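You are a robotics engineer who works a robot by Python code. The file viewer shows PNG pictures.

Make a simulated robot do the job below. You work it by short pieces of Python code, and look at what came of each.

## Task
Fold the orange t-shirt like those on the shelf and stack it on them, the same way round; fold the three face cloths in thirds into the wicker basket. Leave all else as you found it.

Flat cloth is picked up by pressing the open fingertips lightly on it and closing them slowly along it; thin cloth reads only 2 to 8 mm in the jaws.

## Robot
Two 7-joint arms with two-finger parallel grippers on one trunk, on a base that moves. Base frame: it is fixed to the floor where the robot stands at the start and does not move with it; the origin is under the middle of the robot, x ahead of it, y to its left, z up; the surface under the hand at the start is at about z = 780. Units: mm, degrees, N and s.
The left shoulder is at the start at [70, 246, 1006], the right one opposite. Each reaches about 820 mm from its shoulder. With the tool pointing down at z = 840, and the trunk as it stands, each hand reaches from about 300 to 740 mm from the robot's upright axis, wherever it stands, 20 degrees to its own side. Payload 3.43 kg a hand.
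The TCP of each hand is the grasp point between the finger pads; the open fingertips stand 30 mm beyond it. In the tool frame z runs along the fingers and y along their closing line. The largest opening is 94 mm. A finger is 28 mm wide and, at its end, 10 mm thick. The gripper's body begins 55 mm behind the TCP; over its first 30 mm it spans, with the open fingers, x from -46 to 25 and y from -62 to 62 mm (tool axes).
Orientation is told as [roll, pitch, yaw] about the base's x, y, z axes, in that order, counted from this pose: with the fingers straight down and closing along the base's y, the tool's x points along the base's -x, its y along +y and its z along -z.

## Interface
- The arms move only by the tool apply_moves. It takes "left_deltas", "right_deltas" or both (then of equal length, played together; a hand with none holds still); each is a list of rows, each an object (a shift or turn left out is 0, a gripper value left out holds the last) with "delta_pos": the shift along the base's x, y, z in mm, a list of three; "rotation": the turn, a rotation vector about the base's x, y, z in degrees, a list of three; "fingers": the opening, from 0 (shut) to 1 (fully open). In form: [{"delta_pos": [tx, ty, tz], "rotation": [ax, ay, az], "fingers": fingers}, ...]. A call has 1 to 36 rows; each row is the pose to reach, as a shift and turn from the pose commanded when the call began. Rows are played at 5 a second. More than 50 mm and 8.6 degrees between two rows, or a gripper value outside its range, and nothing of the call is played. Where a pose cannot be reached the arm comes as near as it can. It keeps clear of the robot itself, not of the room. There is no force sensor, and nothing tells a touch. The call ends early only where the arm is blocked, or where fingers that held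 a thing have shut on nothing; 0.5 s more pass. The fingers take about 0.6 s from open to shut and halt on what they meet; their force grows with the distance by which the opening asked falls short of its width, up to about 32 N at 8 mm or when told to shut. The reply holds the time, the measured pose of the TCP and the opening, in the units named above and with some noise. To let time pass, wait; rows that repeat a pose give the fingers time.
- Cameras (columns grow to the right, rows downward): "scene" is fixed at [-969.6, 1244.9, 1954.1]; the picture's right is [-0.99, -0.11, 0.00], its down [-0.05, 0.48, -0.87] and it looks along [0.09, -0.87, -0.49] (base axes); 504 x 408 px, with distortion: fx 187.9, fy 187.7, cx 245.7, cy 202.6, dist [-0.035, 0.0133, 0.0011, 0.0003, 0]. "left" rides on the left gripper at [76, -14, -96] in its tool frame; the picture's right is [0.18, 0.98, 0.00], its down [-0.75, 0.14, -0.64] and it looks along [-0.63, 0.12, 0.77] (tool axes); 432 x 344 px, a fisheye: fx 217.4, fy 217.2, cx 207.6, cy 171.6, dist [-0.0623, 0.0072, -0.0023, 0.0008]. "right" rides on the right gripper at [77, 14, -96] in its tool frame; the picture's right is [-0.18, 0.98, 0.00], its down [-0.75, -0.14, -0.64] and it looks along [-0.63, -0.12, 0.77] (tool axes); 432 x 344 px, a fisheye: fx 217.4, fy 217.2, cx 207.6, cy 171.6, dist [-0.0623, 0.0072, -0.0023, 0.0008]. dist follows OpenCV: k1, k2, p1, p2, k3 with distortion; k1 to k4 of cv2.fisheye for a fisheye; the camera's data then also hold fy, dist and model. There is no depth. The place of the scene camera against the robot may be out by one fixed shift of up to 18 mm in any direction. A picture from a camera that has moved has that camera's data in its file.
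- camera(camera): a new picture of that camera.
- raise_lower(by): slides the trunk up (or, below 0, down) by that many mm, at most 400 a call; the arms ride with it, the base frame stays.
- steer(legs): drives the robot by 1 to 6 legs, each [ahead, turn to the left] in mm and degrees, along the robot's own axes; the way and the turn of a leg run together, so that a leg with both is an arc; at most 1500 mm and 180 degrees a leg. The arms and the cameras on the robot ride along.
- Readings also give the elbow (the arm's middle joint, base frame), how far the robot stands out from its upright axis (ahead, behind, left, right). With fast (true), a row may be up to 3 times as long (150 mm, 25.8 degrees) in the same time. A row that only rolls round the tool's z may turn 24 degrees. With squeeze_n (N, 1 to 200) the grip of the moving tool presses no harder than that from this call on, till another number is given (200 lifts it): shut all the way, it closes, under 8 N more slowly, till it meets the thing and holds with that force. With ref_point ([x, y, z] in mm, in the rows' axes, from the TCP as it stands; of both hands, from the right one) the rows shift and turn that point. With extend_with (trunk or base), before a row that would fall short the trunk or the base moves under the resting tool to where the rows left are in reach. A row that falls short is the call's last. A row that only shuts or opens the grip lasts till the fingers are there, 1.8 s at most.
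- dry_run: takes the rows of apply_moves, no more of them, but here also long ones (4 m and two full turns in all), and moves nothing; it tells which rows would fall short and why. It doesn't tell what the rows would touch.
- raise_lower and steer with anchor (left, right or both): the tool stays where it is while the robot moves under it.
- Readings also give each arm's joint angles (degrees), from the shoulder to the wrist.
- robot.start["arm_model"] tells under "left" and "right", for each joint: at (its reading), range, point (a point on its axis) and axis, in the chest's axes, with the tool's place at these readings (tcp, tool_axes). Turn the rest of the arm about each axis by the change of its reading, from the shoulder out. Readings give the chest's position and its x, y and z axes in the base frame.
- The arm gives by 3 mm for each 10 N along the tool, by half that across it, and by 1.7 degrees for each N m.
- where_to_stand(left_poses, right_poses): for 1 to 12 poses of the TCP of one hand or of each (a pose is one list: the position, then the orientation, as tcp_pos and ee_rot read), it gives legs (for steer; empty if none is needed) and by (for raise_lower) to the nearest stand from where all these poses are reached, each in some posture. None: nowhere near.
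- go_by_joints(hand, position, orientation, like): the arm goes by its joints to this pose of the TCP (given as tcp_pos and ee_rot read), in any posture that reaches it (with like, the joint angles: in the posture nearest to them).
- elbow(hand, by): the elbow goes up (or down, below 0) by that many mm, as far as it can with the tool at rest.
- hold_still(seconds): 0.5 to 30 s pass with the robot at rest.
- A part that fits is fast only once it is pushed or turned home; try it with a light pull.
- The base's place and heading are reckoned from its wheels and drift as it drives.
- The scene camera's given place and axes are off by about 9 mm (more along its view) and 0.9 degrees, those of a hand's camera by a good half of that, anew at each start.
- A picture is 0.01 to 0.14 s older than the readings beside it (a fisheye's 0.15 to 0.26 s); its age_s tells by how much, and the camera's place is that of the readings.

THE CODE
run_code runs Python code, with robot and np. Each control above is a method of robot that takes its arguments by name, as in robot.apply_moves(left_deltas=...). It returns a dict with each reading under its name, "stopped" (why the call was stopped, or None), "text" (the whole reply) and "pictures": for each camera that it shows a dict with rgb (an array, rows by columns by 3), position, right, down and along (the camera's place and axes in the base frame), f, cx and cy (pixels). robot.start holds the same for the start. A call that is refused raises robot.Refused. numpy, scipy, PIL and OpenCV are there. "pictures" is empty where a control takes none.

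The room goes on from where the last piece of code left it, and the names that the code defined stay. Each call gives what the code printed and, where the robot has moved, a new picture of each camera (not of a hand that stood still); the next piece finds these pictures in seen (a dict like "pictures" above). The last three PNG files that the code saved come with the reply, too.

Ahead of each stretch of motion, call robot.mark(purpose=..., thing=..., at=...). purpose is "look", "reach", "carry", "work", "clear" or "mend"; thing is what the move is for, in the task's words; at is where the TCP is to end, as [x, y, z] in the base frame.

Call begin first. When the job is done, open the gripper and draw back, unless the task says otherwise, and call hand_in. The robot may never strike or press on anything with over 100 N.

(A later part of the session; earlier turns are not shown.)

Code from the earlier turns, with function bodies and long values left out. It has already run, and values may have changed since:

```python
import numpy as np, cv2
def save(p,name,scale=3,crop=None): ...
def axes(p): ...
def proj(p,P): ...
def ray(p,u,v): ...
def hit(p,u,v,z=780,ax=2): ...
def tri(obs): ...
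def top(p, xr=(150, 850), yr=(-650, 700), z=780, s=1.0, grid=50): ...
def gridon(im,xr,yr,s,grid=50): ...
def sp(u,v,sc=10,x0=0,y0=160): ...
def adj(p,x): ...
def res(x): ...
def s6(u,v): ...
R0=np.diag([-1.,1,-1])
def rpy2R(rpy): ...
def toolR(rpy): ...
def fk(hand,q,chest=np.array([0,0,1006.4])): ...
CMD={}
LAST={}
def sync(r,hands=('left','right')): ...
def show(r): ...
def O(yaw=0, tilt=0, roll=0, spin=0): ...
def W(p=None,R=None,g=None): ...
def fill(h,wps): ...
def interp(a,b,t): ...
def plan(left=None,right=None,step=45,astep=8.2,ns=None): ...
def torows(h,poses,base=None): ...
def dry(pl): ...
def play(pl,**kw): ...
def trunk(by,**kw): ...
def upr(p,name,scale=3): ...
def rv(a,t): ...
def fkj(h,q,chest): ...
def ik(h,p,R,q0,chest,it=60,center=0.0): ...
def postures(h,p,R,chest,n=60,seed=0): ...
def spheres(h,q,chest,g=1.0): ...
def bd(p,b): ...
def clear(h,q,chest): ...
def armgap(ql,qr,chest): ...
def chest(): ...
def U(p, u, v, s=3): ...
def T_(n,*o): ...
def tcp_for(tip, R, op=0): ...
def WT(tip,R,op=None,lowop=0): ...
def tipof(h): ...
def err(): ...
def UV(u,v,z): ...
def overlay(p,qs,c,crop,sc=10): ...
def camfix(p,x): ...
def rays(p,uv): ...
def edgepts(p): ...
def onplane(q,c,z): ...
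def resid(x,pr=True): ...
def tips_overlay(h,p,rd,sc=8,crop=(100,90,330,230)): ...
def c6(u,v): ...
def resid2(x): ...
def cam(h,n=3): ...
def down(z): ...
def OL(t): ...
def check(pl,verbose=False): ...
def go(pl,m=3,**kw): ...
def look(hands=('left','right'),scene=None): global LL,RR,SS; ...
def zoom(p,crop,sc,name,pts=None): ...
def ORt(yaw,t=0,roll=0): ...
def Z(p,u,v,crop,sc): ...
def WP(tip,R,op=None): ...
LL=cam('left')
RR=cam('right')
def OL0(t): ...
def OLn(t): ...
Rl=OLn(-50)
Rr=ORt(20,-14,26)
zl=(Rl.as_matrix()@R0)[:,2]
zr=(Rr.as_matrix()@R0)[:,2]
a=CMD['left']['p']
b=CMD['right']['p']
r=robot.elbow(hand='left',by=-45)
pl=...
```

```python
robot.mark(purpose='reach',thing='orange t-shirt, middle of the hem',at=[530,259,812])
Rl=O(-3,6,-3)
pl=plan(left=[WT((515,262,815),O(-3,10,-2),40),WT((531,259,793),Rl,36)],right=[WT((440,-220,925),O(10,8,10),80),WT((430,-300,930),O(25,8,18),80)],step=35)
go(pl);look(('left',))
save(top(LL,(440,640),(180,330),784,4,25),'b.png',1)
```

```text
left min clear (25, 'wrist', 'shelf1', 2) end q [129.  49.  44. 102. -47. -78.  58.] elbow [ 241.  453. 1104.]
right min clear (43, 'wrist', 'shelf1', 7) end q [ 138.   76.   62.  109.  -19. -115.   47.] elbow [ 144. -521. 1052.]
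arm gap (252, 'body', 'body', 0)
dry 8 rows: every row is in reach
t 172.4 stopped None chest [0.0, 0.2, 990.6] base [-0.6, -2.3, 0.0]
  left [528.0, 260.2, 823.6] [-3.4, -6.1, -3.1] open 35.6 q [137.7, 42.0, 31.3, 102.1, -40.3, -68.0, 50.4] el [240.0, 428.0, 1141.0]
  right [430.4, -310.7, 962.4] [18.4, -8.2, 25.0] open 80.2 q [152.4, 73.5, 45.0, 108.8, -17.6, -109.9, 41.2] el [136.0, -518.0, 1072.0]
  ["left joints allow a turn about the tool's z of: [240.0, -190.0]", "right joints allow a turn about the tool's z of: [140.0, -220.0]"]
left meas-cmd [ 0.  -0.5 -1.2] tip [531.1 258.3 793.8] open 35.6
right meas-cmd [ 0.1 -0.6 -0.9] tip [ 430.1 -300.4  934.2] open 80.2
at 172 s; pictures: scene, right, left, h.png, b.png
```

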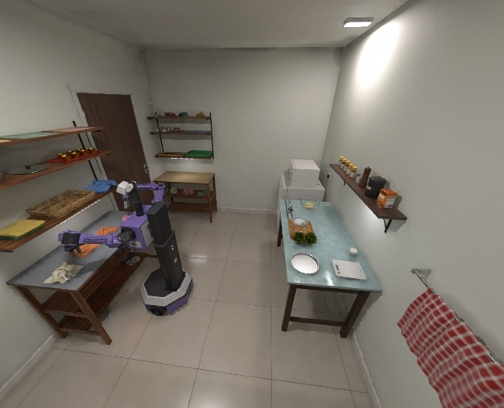

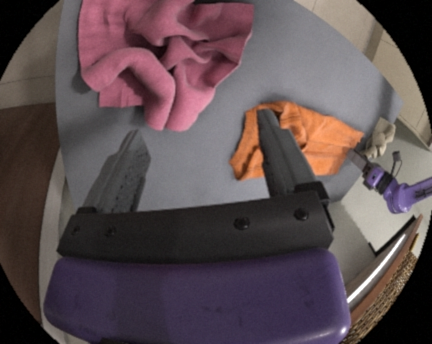

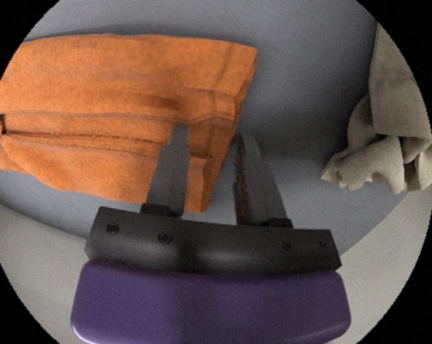

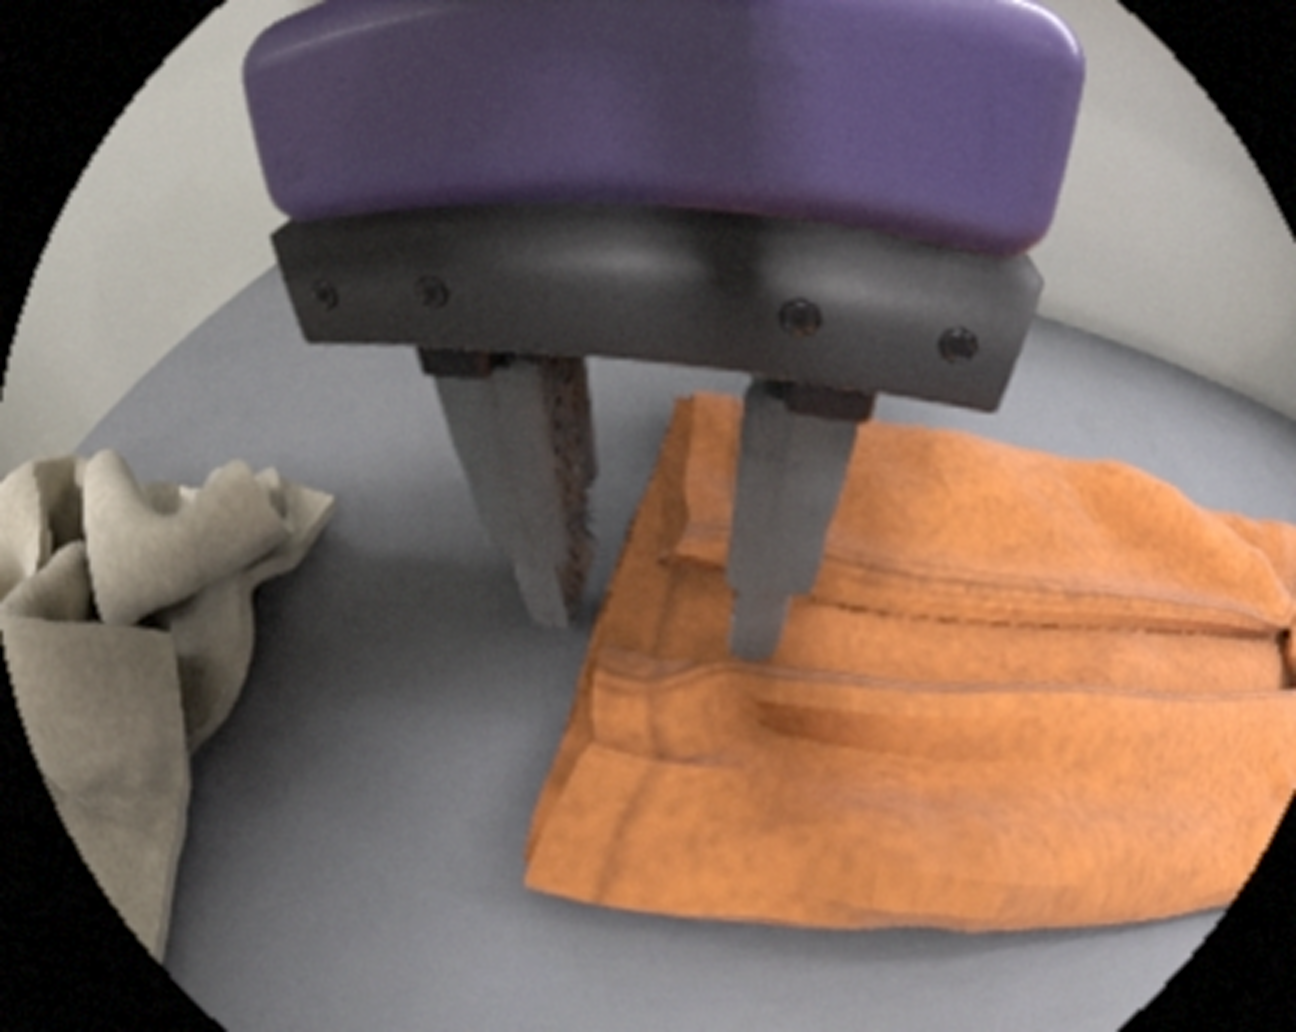

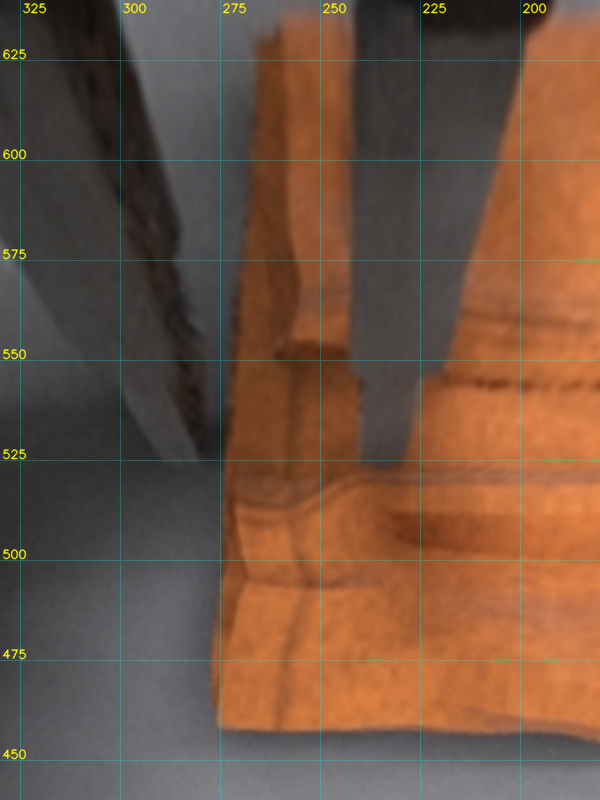

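```python
robot.mark(purpose='work',thing='orange t-shirt, fold in half',at=[525,-105,840])
pl=plan(left=[WT((533,260,784),Rl,36,36),WT((533,260,779.5),Rl,36,36),WT((532,245,779.8),Rl,6,6),W(g=0)],ns=[1,2,6,1])
go(pl)
pl=plan(left=[WT((532,236,803),O(-3,10,-6)),WT((533,208,842),O(-3,17,-10)),WT((533,150,905),O(-2,22,-4))],step=30)
go(pl);look(scene=(30,205,130,290))
```

```text
left min clear (38, 'wrist', 'shelf1', 0) end q [131.  45.  40. 102. -46. -72.  57.] elbow [ 250.  437. 1116.]
arm gap (462, 'wrist', 'body', 8)
dry 10 rows: every row is in reach
t 175.0 stopped None chest [-0.5, 0.0, 990.5] base [-0.6, -2.3, 0.0]
  left [529.2, 246.9, 813.0] [-3.1, -6.2, -3.2] open 2.7 q [135.6, 40.2, 32.4, 102.0, -41.8, -66.1, 52.0] el [250.0, 421.0, 1138.0]
  right [430.1, -310.9, 962.7] [18.3, -8.1, 25.0] open 80.2 q [152.4, 73.3, 44.9, 108.7, -17.5, -110.0, 41.3] el [136.0, -518.0, 1072.0]
  ["left joints allow a turn about the tool's z of: [240.0, -180.0]"]
left meas-cmd [0.2 0.2 1.3] tip [532.3 245.1 783.2] open 2.7
right meas-cmd [-0.2 -0.8 -0.6] tip [ 429.8 -300.7  934.5] open 80.2
left min clear (15, 'wrist', 'shelf1', 3) end q [144.  39.  48. 110. -49. -70.  74.] elbow [ 226.  409. 1174.]
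arm gap (355, 'body', 'body', 5)
dry 6 rows: every row is in reach
t 177.1 stopped None chest [0.0, -0.2, 990.6] base [-0.6, -2.3, 0.0]
  left [521.6, 151.7, 938.1] [-4.5, -22.2, -2.1] open 2.7 q [151.1, 33.2, 39.3, 110.2, -43.8, -62.0, 67.3] el [212.0, 389.0, 1201.0]
  right [430.6, -310.9, 962.5] [18.3, -8.1, 25.0] open 80.2 q [152.4, 73.3, 44.9, 108.7, -17.5, -109.9, 41.3] el [136.0, -518.0, 1072.0]
  ["left joints allow a turn about the tool's z of: [260.0, -170.0]"]
left meas-cmd [-0.3 -0.8 -0.5] tip [532.8 148.9 910.4] open 2.7
right meas-cmd [ 0.3 -0.8 -0.8] tip [ 430.3 -300.7  934.3] open 80.2
at 178 s; pictures: scene, left, h.png, s.png
```

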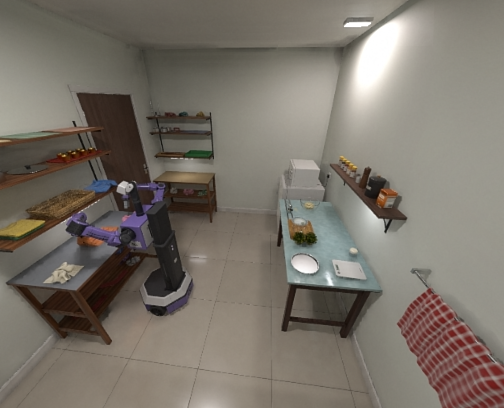

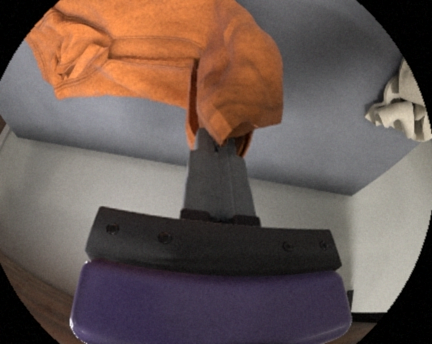

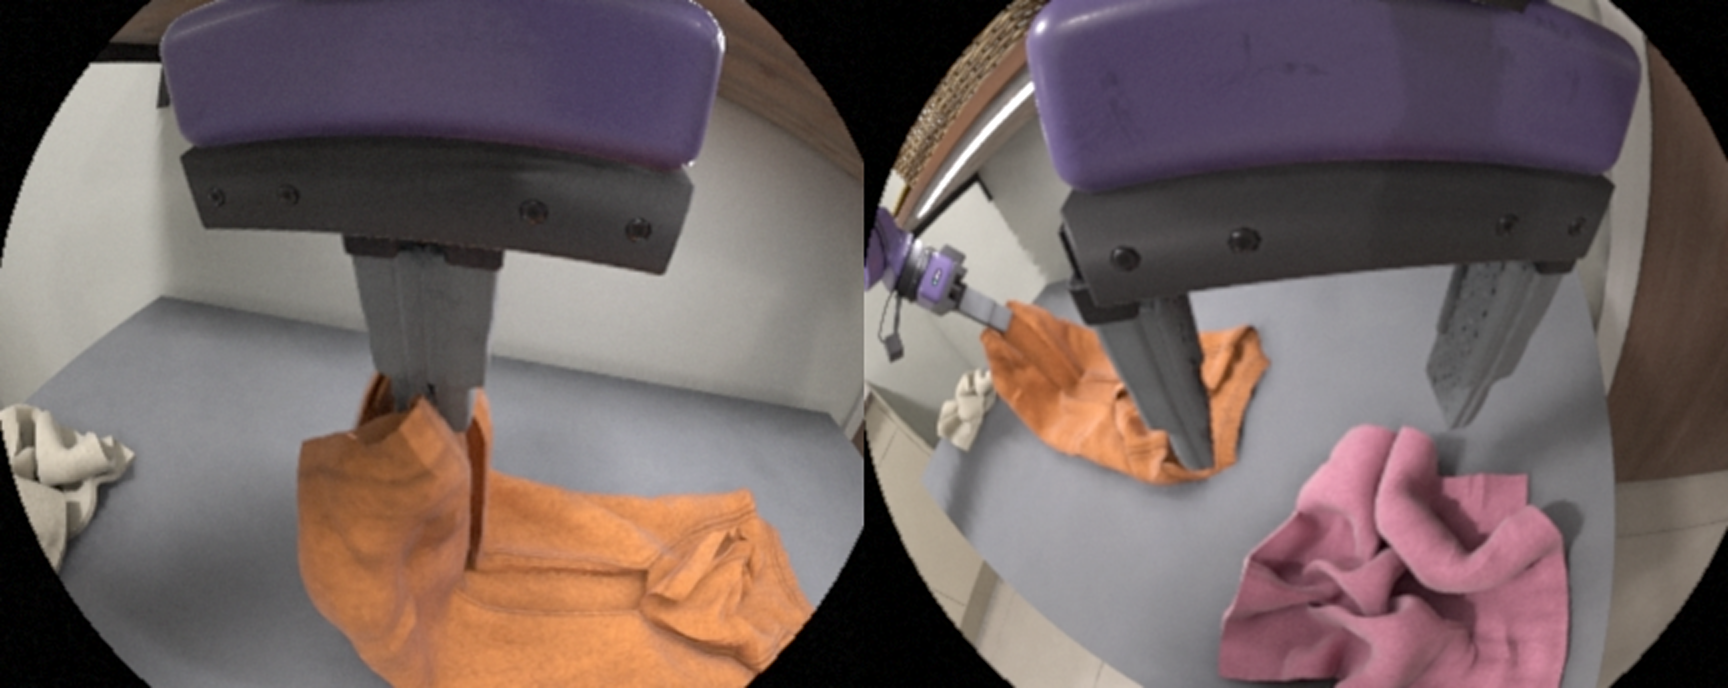

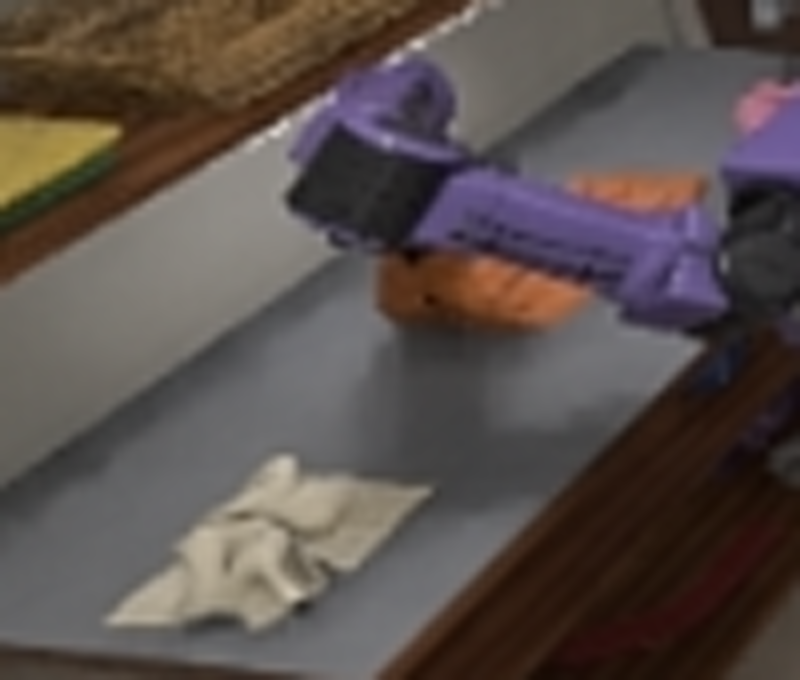

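```python
pl=plan(left=[WT((532,70,940),O(-1,25,4)),WT((530,-12,912),O(0,26,14)),WT((528,-72,860),O(0,25,23)),WT((528,-98,815),O(0,22,30))],step=30)
go(pl);look(scene=(30,205,130,290))
save(np.vstack([top(LL,(400,680),(-190,150),795,2.5,25),top(RR,(400,680),(-190,150),795,2.5,25)]),'b.png',1)
```

```text
left ik fail row 12 [  92.  -23.   90.   49.  -59. -146.  131.]
left min clear (22, 'body', 'shelf1', 3) end q [  92.  -23.   90.   49.  -59. -146.  131.] elbow [325. 106. 998.]
arm gap (8, 'wrist', 'body', 12)
dry 13 rows: left hand would fall short: row 13 (row 13: joint 2 at its end (1 is at the shoulder); short by 8.0 mm and 1.0 degrees; no clear posture reaches the last pose from here; it does with the base 100.0 mm ahead and 0.0 to the left and the trunk moved by 150.0; it does with the tool turned by [-14.0, 0.0, -6.0] degrees about the base axes; with extend_with the robot looks for a place from which the rows are in reach)
Traceback (most recent call last):
  File "code73", line 3, in <module>
    go(pl);look(scene=(30,205,130,290))
    ~~^^^^
  File "code26", line 18, in go
    if c<m or not d: raise RuntimeError('not played: clearance %s, dry %s'%(c,d))
                     ^^^^^^^^^^^^^^^^^^^^^^^^^^^^^^^^^^^^^^^^^^^^^^^^^^^^^^^^^^^^
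RuntimeError: not played: clearance 8, dry False
at 178 s; pictures: scene
```

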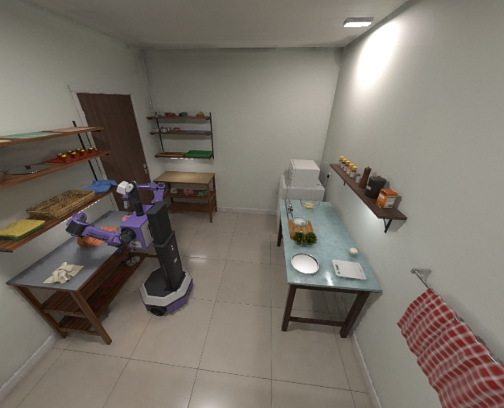

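```python
pl=plan(left=[WT((532,70,940),O(-1,25,2)),WT((530,-12,912),O(0,26,8)),WT((528,-72,860),O(0,25,13)),WT((528,-98,815),O(0,22,17))],step=30)
go(pl);look(scene=(30,205,130,290))
save(np.vstack([top(LL,(400,680),(-190,150),795,2.5,25),top(RR,(400,680),(-190,150),795,2.5,25)]),'b.png',1)
```

```text
left min clear (22, 'body', 'shelf1', 3) end q [119. -19.  60.  65. -43. -97. 108.] elbow [ 310.  130. 1107.]
arm gap (39, 'wrist', 'body', 11)
dry 12 rows: every row is in reach
t 181.6 stopped None chest [0.0, 0.1, 989.7] base [-0.6, -2.3, 0.0]
  left [517.4, -107.2, 848.5] [16.7, -22.1, -0.1] open 2.7 q [113.1, -15.5, 67.5, 65.6, -49.8, -104.0, 112.1] el [324.0, 143.0, 1086.0]
  right [430.6, -310.7, 962.6] [18.3, -8.1, 25.0] open 80.2 q [152.5, 73.3, 45.0, 108.6, -17.4, -110.1, 41.4] el [136.0, -517.0, 1072.0]
  ["left joints allow a turn about the tool's z of: [310.0, -60.0]"]
left meas-cmd [ 0.1 -0.4 -1.1] tip [528.2 -98.6 821.9] open 2.7
right meas-cmd [ 0.3 -0.6 -0.7] tip [ 430.3 -300.5  934.4] open 80.2
at 182 s; pictures: scene, left, h.png, s.png, b.png
```

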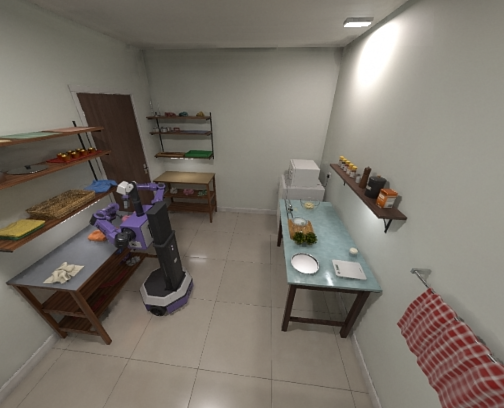

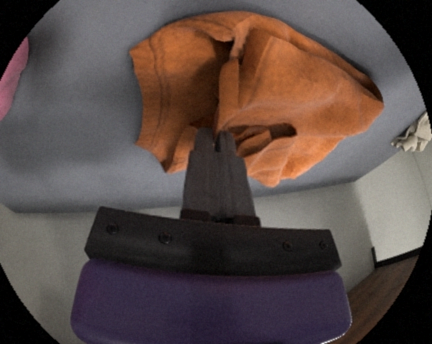

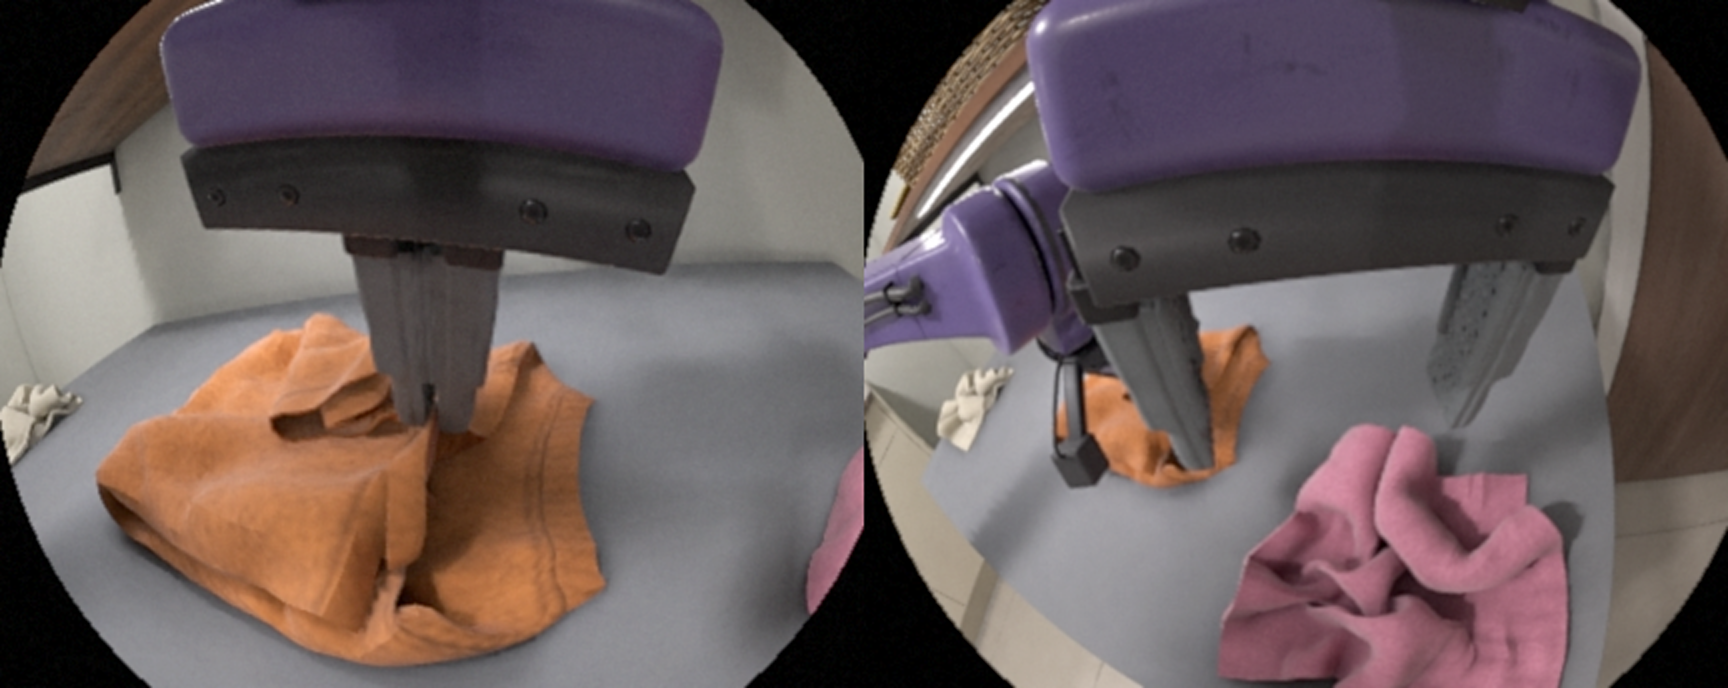

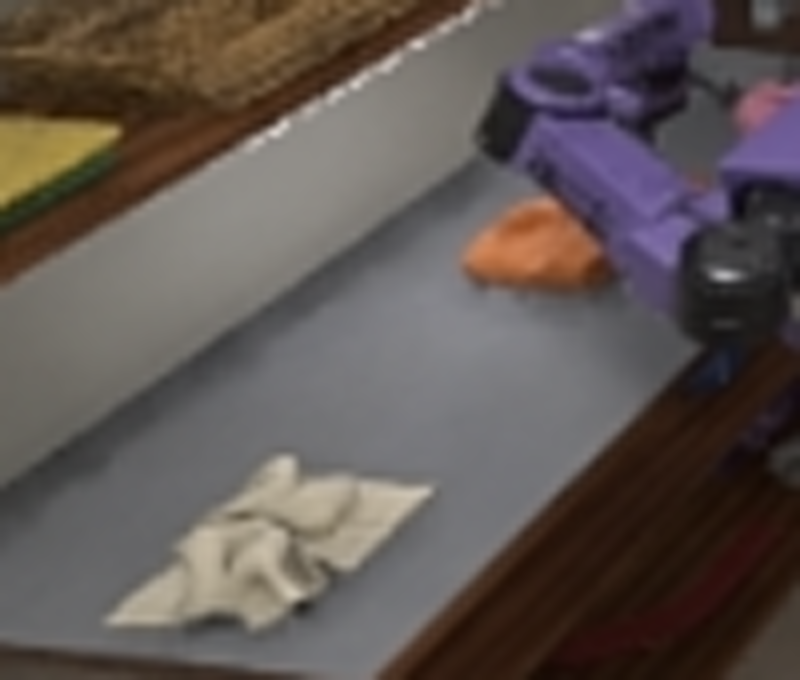

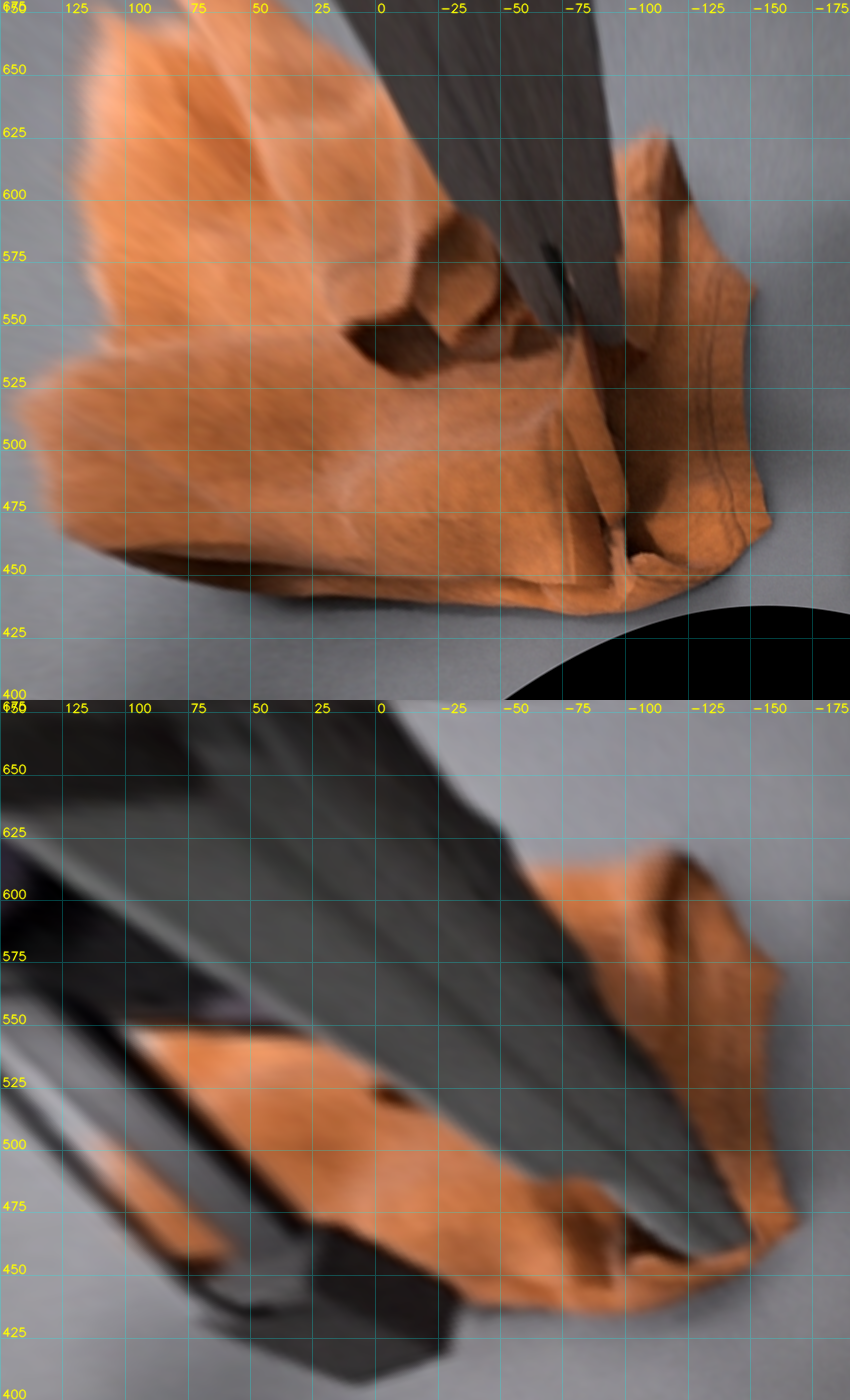

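```python
SS=cam('scene',8)
for u,v in[(470,278),(540,292),(605,280)]: print(hit(SS,*sp(u,v,8,30,205),785).round())
LL=cam('left',8);zoom(LL,(40,140,320,344),5,'a.png');save(SS,'s.png',20,(80,220,115,250))
```

```text
[609.  71. 785.]
[509.  83. 785.]
[451.  55. 785.]
at 182 s; pictures: a.png, s.png
```

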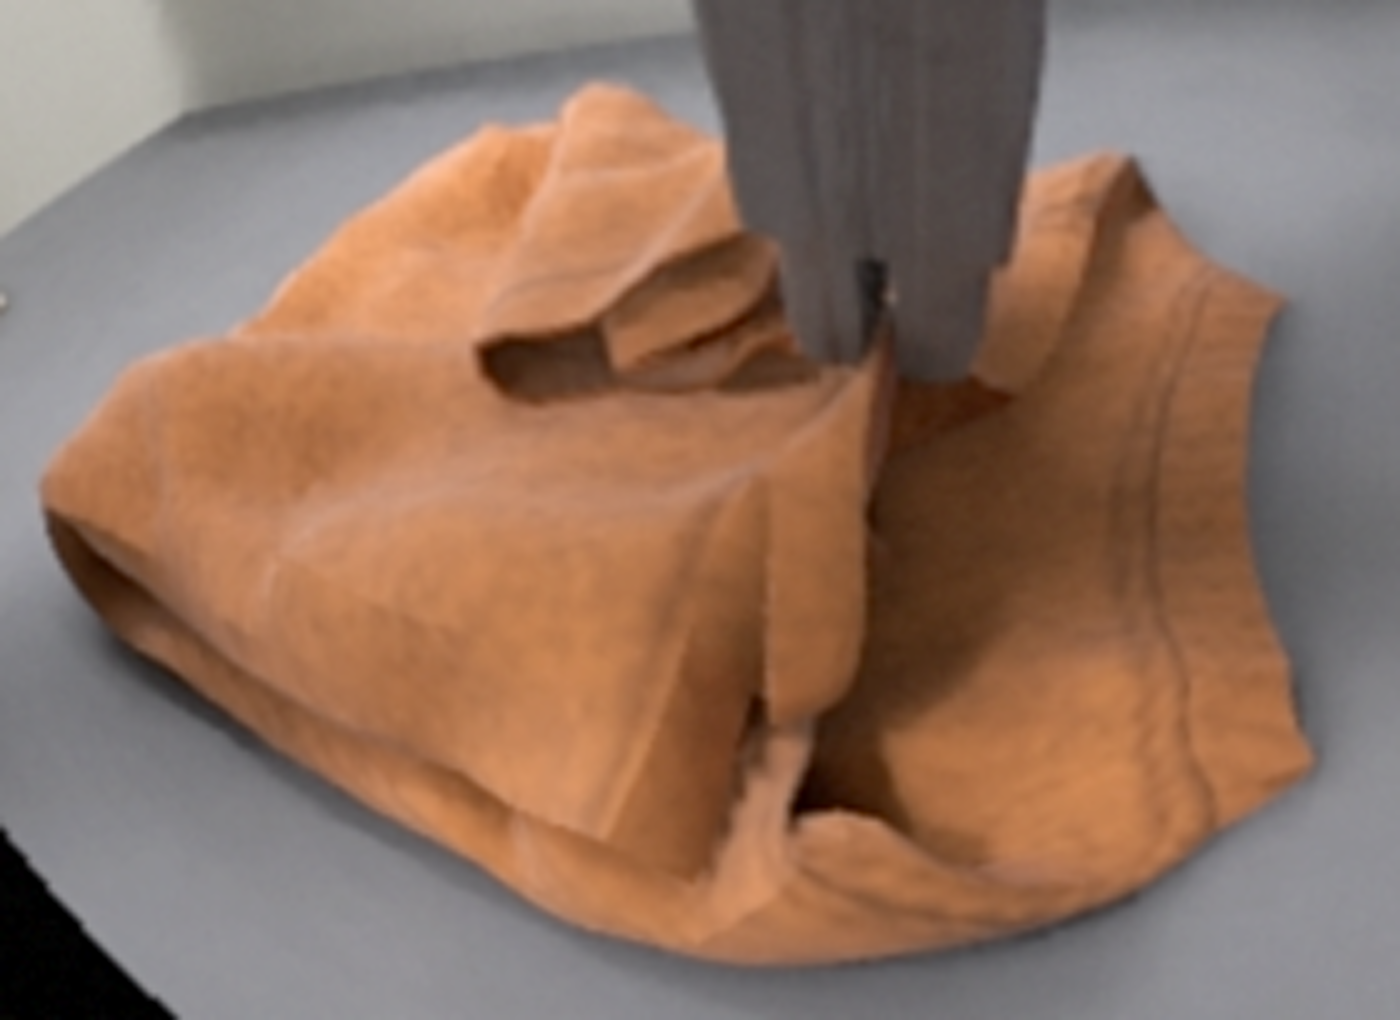

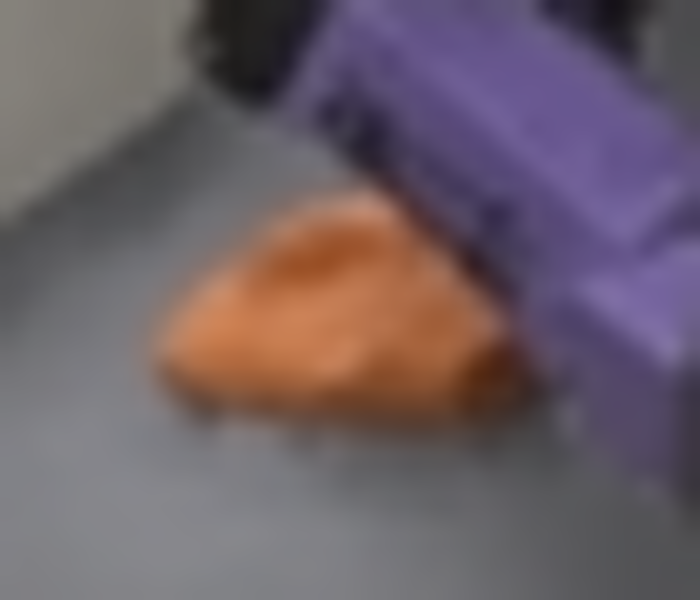

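```python
Rl=O(0,22,11)
pl=plan(left=[WT((524,-123,803),Rl)],step=14);go(pl)
robot.mark(purpose='clear',thing='orange t-shirt, hem laid down',at=[480,-20,930])
pl=plan(left=[WT((524,-130,805),Rl,22),WT((512,-134,840),O(0,22,6),26),WT((495,-80,885),O(-4,18,-4),50),WT((490,-10,910),O(-8,16,-12),80)],ns=[2,0,0,0],step=30)
go(pl);look(('left',))
save(top(LL,(400,680),(-190,150),810,3.5,25),'b.png',1)
```

```text
left min clear (64, 'wrist', 'shelf1', 0) end q [111. -15.  70.  66. -55. -99. 111.] elbow [ 328.  144. 1076.]
arm gap (39, 'wrist', 'body', 0)
dry 2 rows: every row is in reach
t 182.7 stopped None chest [0.1, -0.1, 989.7] base [-0.6, -2.3, 0.0]
  left [512.9, -129.5, 836.2] [10.7, -22.1, -0.1] open 2.7 q [111.6, -15.4, 68.5, 66.5, -53.9, -96.9, 110.3] el [327.0, 143.0, 1080.0]
  right [430.7, -310.9, 962.4] [18.3, -8.1, 25.0] open 80.2 q [152.5, 73.3, 45.0, 108.6, -17.4, -110.0, 41.4] el [136.0, -518.0, 1072.0]
  ["left joints allow a turn about the tool's z of: [290.0, -60.0]"]
left meas-cmd [-0.1 -0.8 -1.1] tip [ 524.  -123.9  808.9] open 2.7
right meas-cmd [ 0.4 -0.8 -0.9] tip [ 430.4 -300.7  934.2] open 80.2
left min clear (37, 'wrist', 'shelf1', 9) end q [117.  28.  82. 102. -50. -86.  90.] elbow [ 312.  355. 1109.]
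arm gap (31, 'wrist', 'body', 1)
dry 10 rows: every row is in reach
t 185.5 stopped None chest [0.2, -0.5, 989.7] base [-0.6, -2.3, 0.0]
  left [482.9, -3.4, 942.6] [-12.3, -16.1, -8.1] open 79.9 q [113.9, 28.2, 85.4, 102.2, -51.5, -88.5, 90.9] el [317.0, 357.0, 1097.0]
  right [430.7, -311.3, 962.2] [18.4, -8.1, 24.9] open 80.2 q [152.5, 73.3, 45.0, 108.6, -17.4, -110.1, 41.4] el [136.0, -518.0, 1072.0]
  ["left joints allow a turn about the tool's z of: [300.0, -150.0]"]
left meas-cmd [ 0.  -0.7 -1.5] tip [490.  -10.9 914.4] open 79.9
right meas-cmd [ 0.4 -1.2 -1.1] tip [ 430.4 -301.   934. ] open 80.2
at 185 s; pictures: scene, left, h.png, b.png
```

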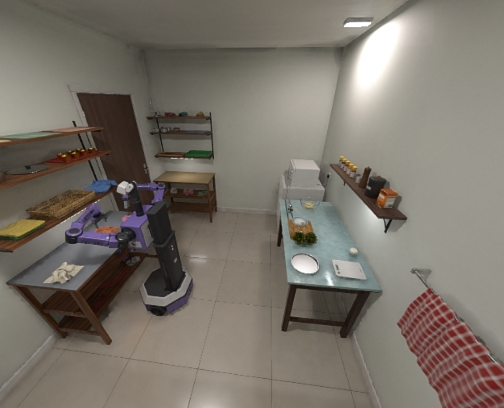

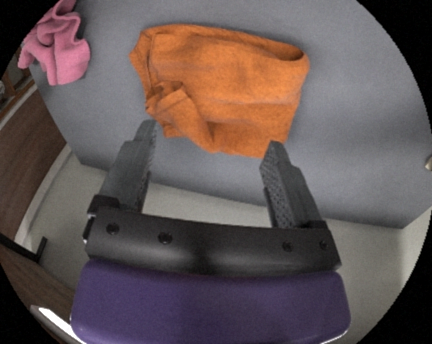

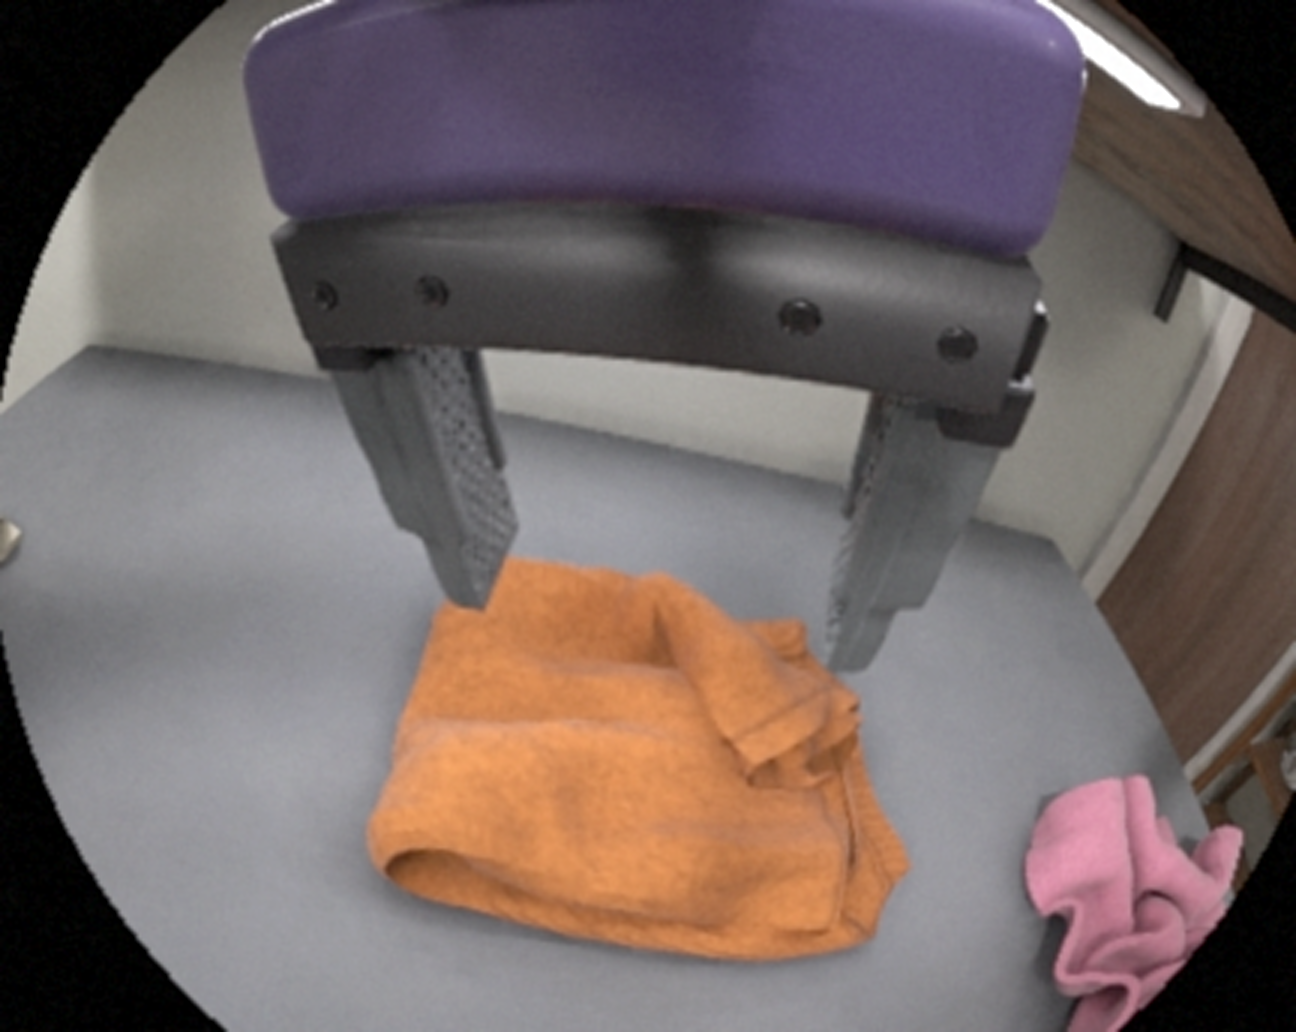

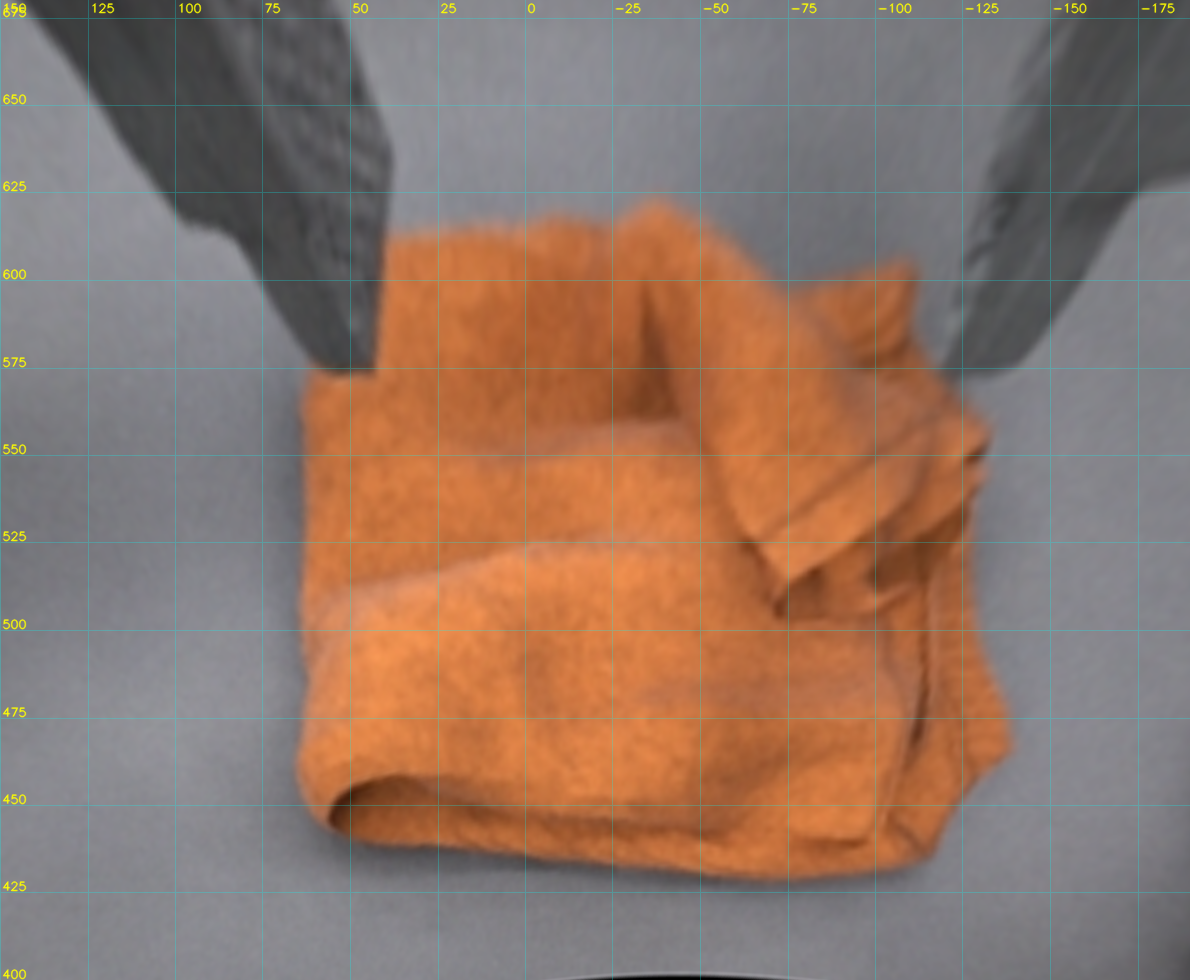

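```python
import inspect,time
look(('left','right'),scene=(30,205,130,290))
t=top(LL,(380,700),(-250,150),z=812,s=2.5,grid=50)
save(t,'t.png',1)
print(LAST['left_tcp_pos'] if 'left_tcp_pos' in LAST else LAST.keys())
print(CMD)
```

```text
[482.9, -3.4, 942.6]
{'left': {'p': array([482.85836685,  -2.69766017, 944.06517307]), 'R': Rotation.from_matrix(array([[ 0.95190676,  0.19288234, -0.23805444],
                            [-0.13378177,  0.96065257,  0.24341133],
                            [ 0.27563736, -0.19985754,  0.94025582]])), 'g': 0.851063829787234}, 'right': {'p': array([ 430.31907943, -310.08008667,  963.26254703]), 'R': Rotation.from_matrix(array([[ 0.89748766, -0.4409113 ,  0.01063598],
                            [ 0.41850537,  0.84377445, -0.33600289],
                            [ 0.1391731 ,  0.30600966,  0.9418009 ]])), 'g': 0.851063829787234}}
at 185 s; pictures: h.png, s.png, t.png
```

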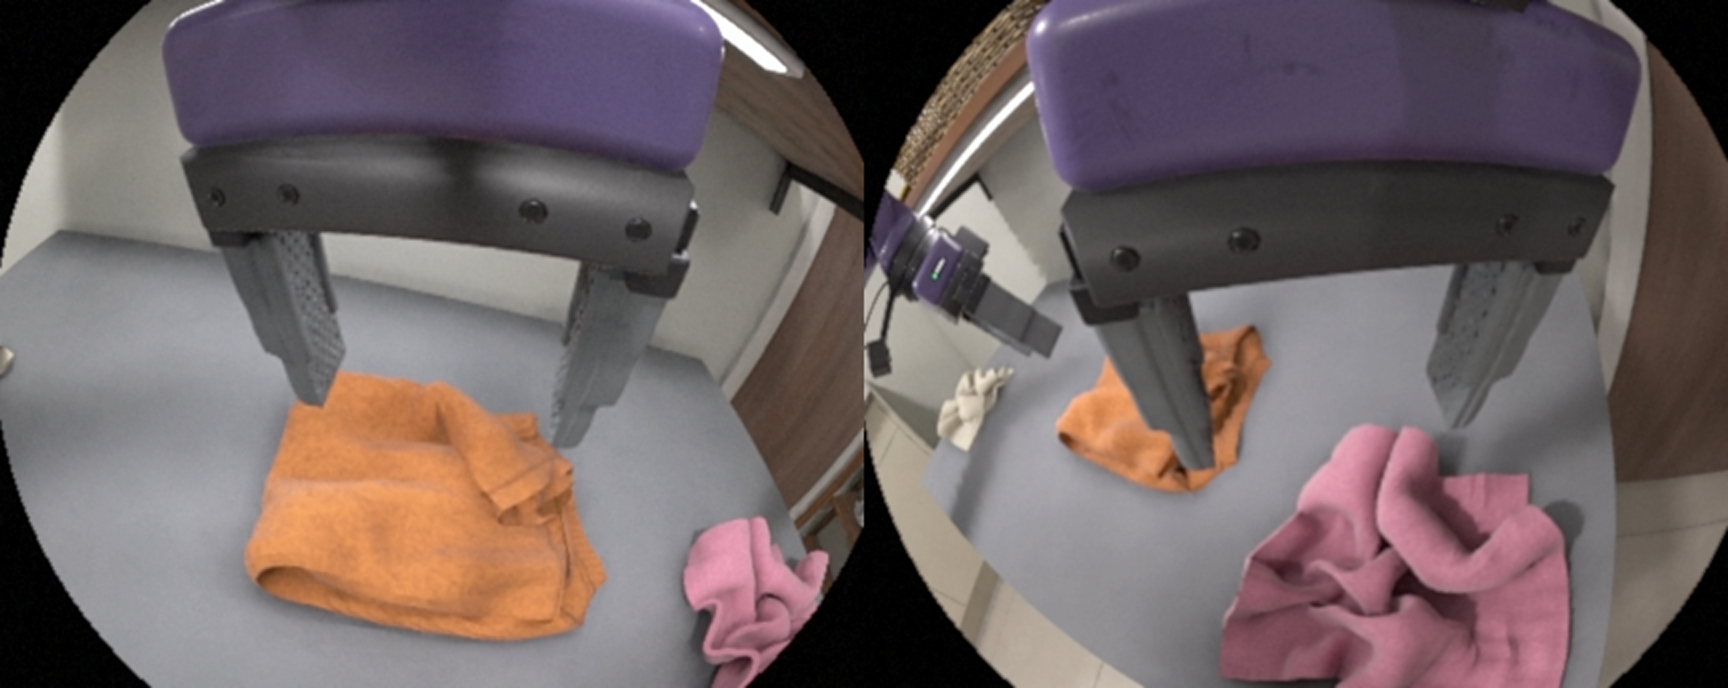

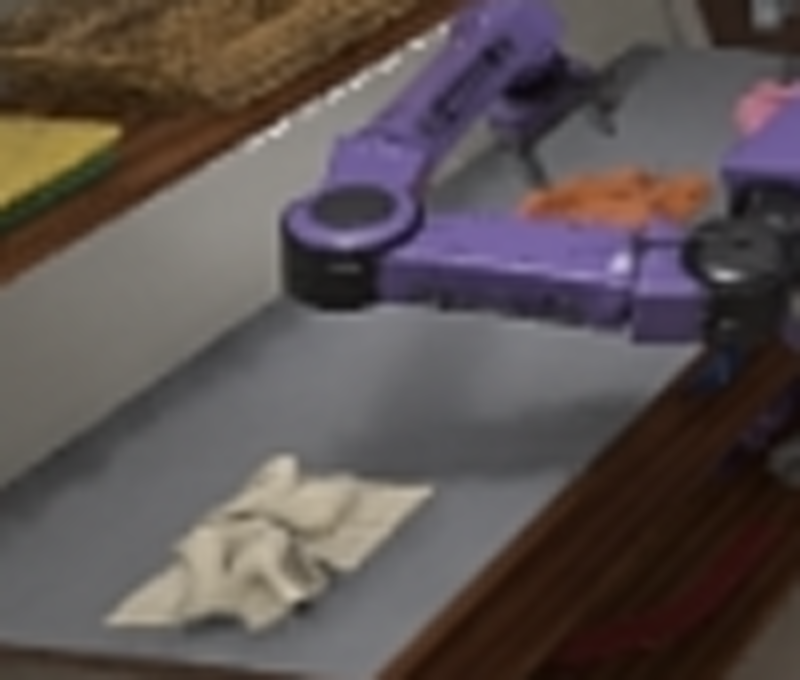

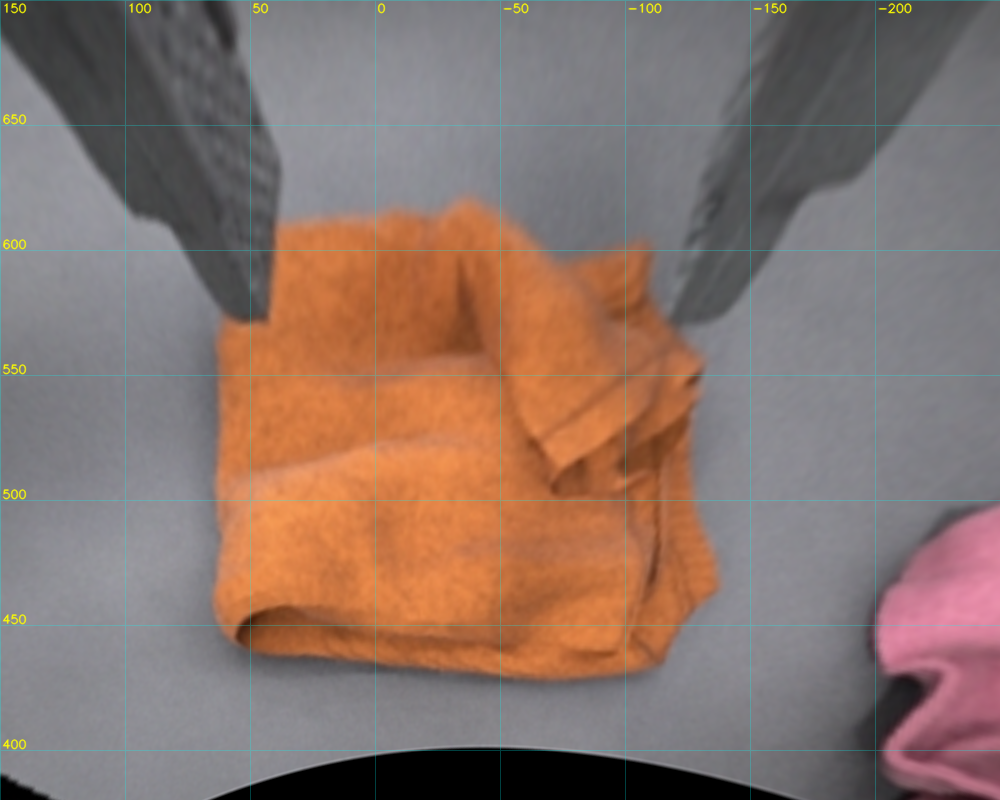

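```python
LL=cam('left',6);RR=cam('right',6)
zoom(LL,(190,170,320,330),7,'a.png')
zoom(RR,(80,150,220,260),7,'b.png')
```

```text
at 185 s; pictures: a.png, b.png
```

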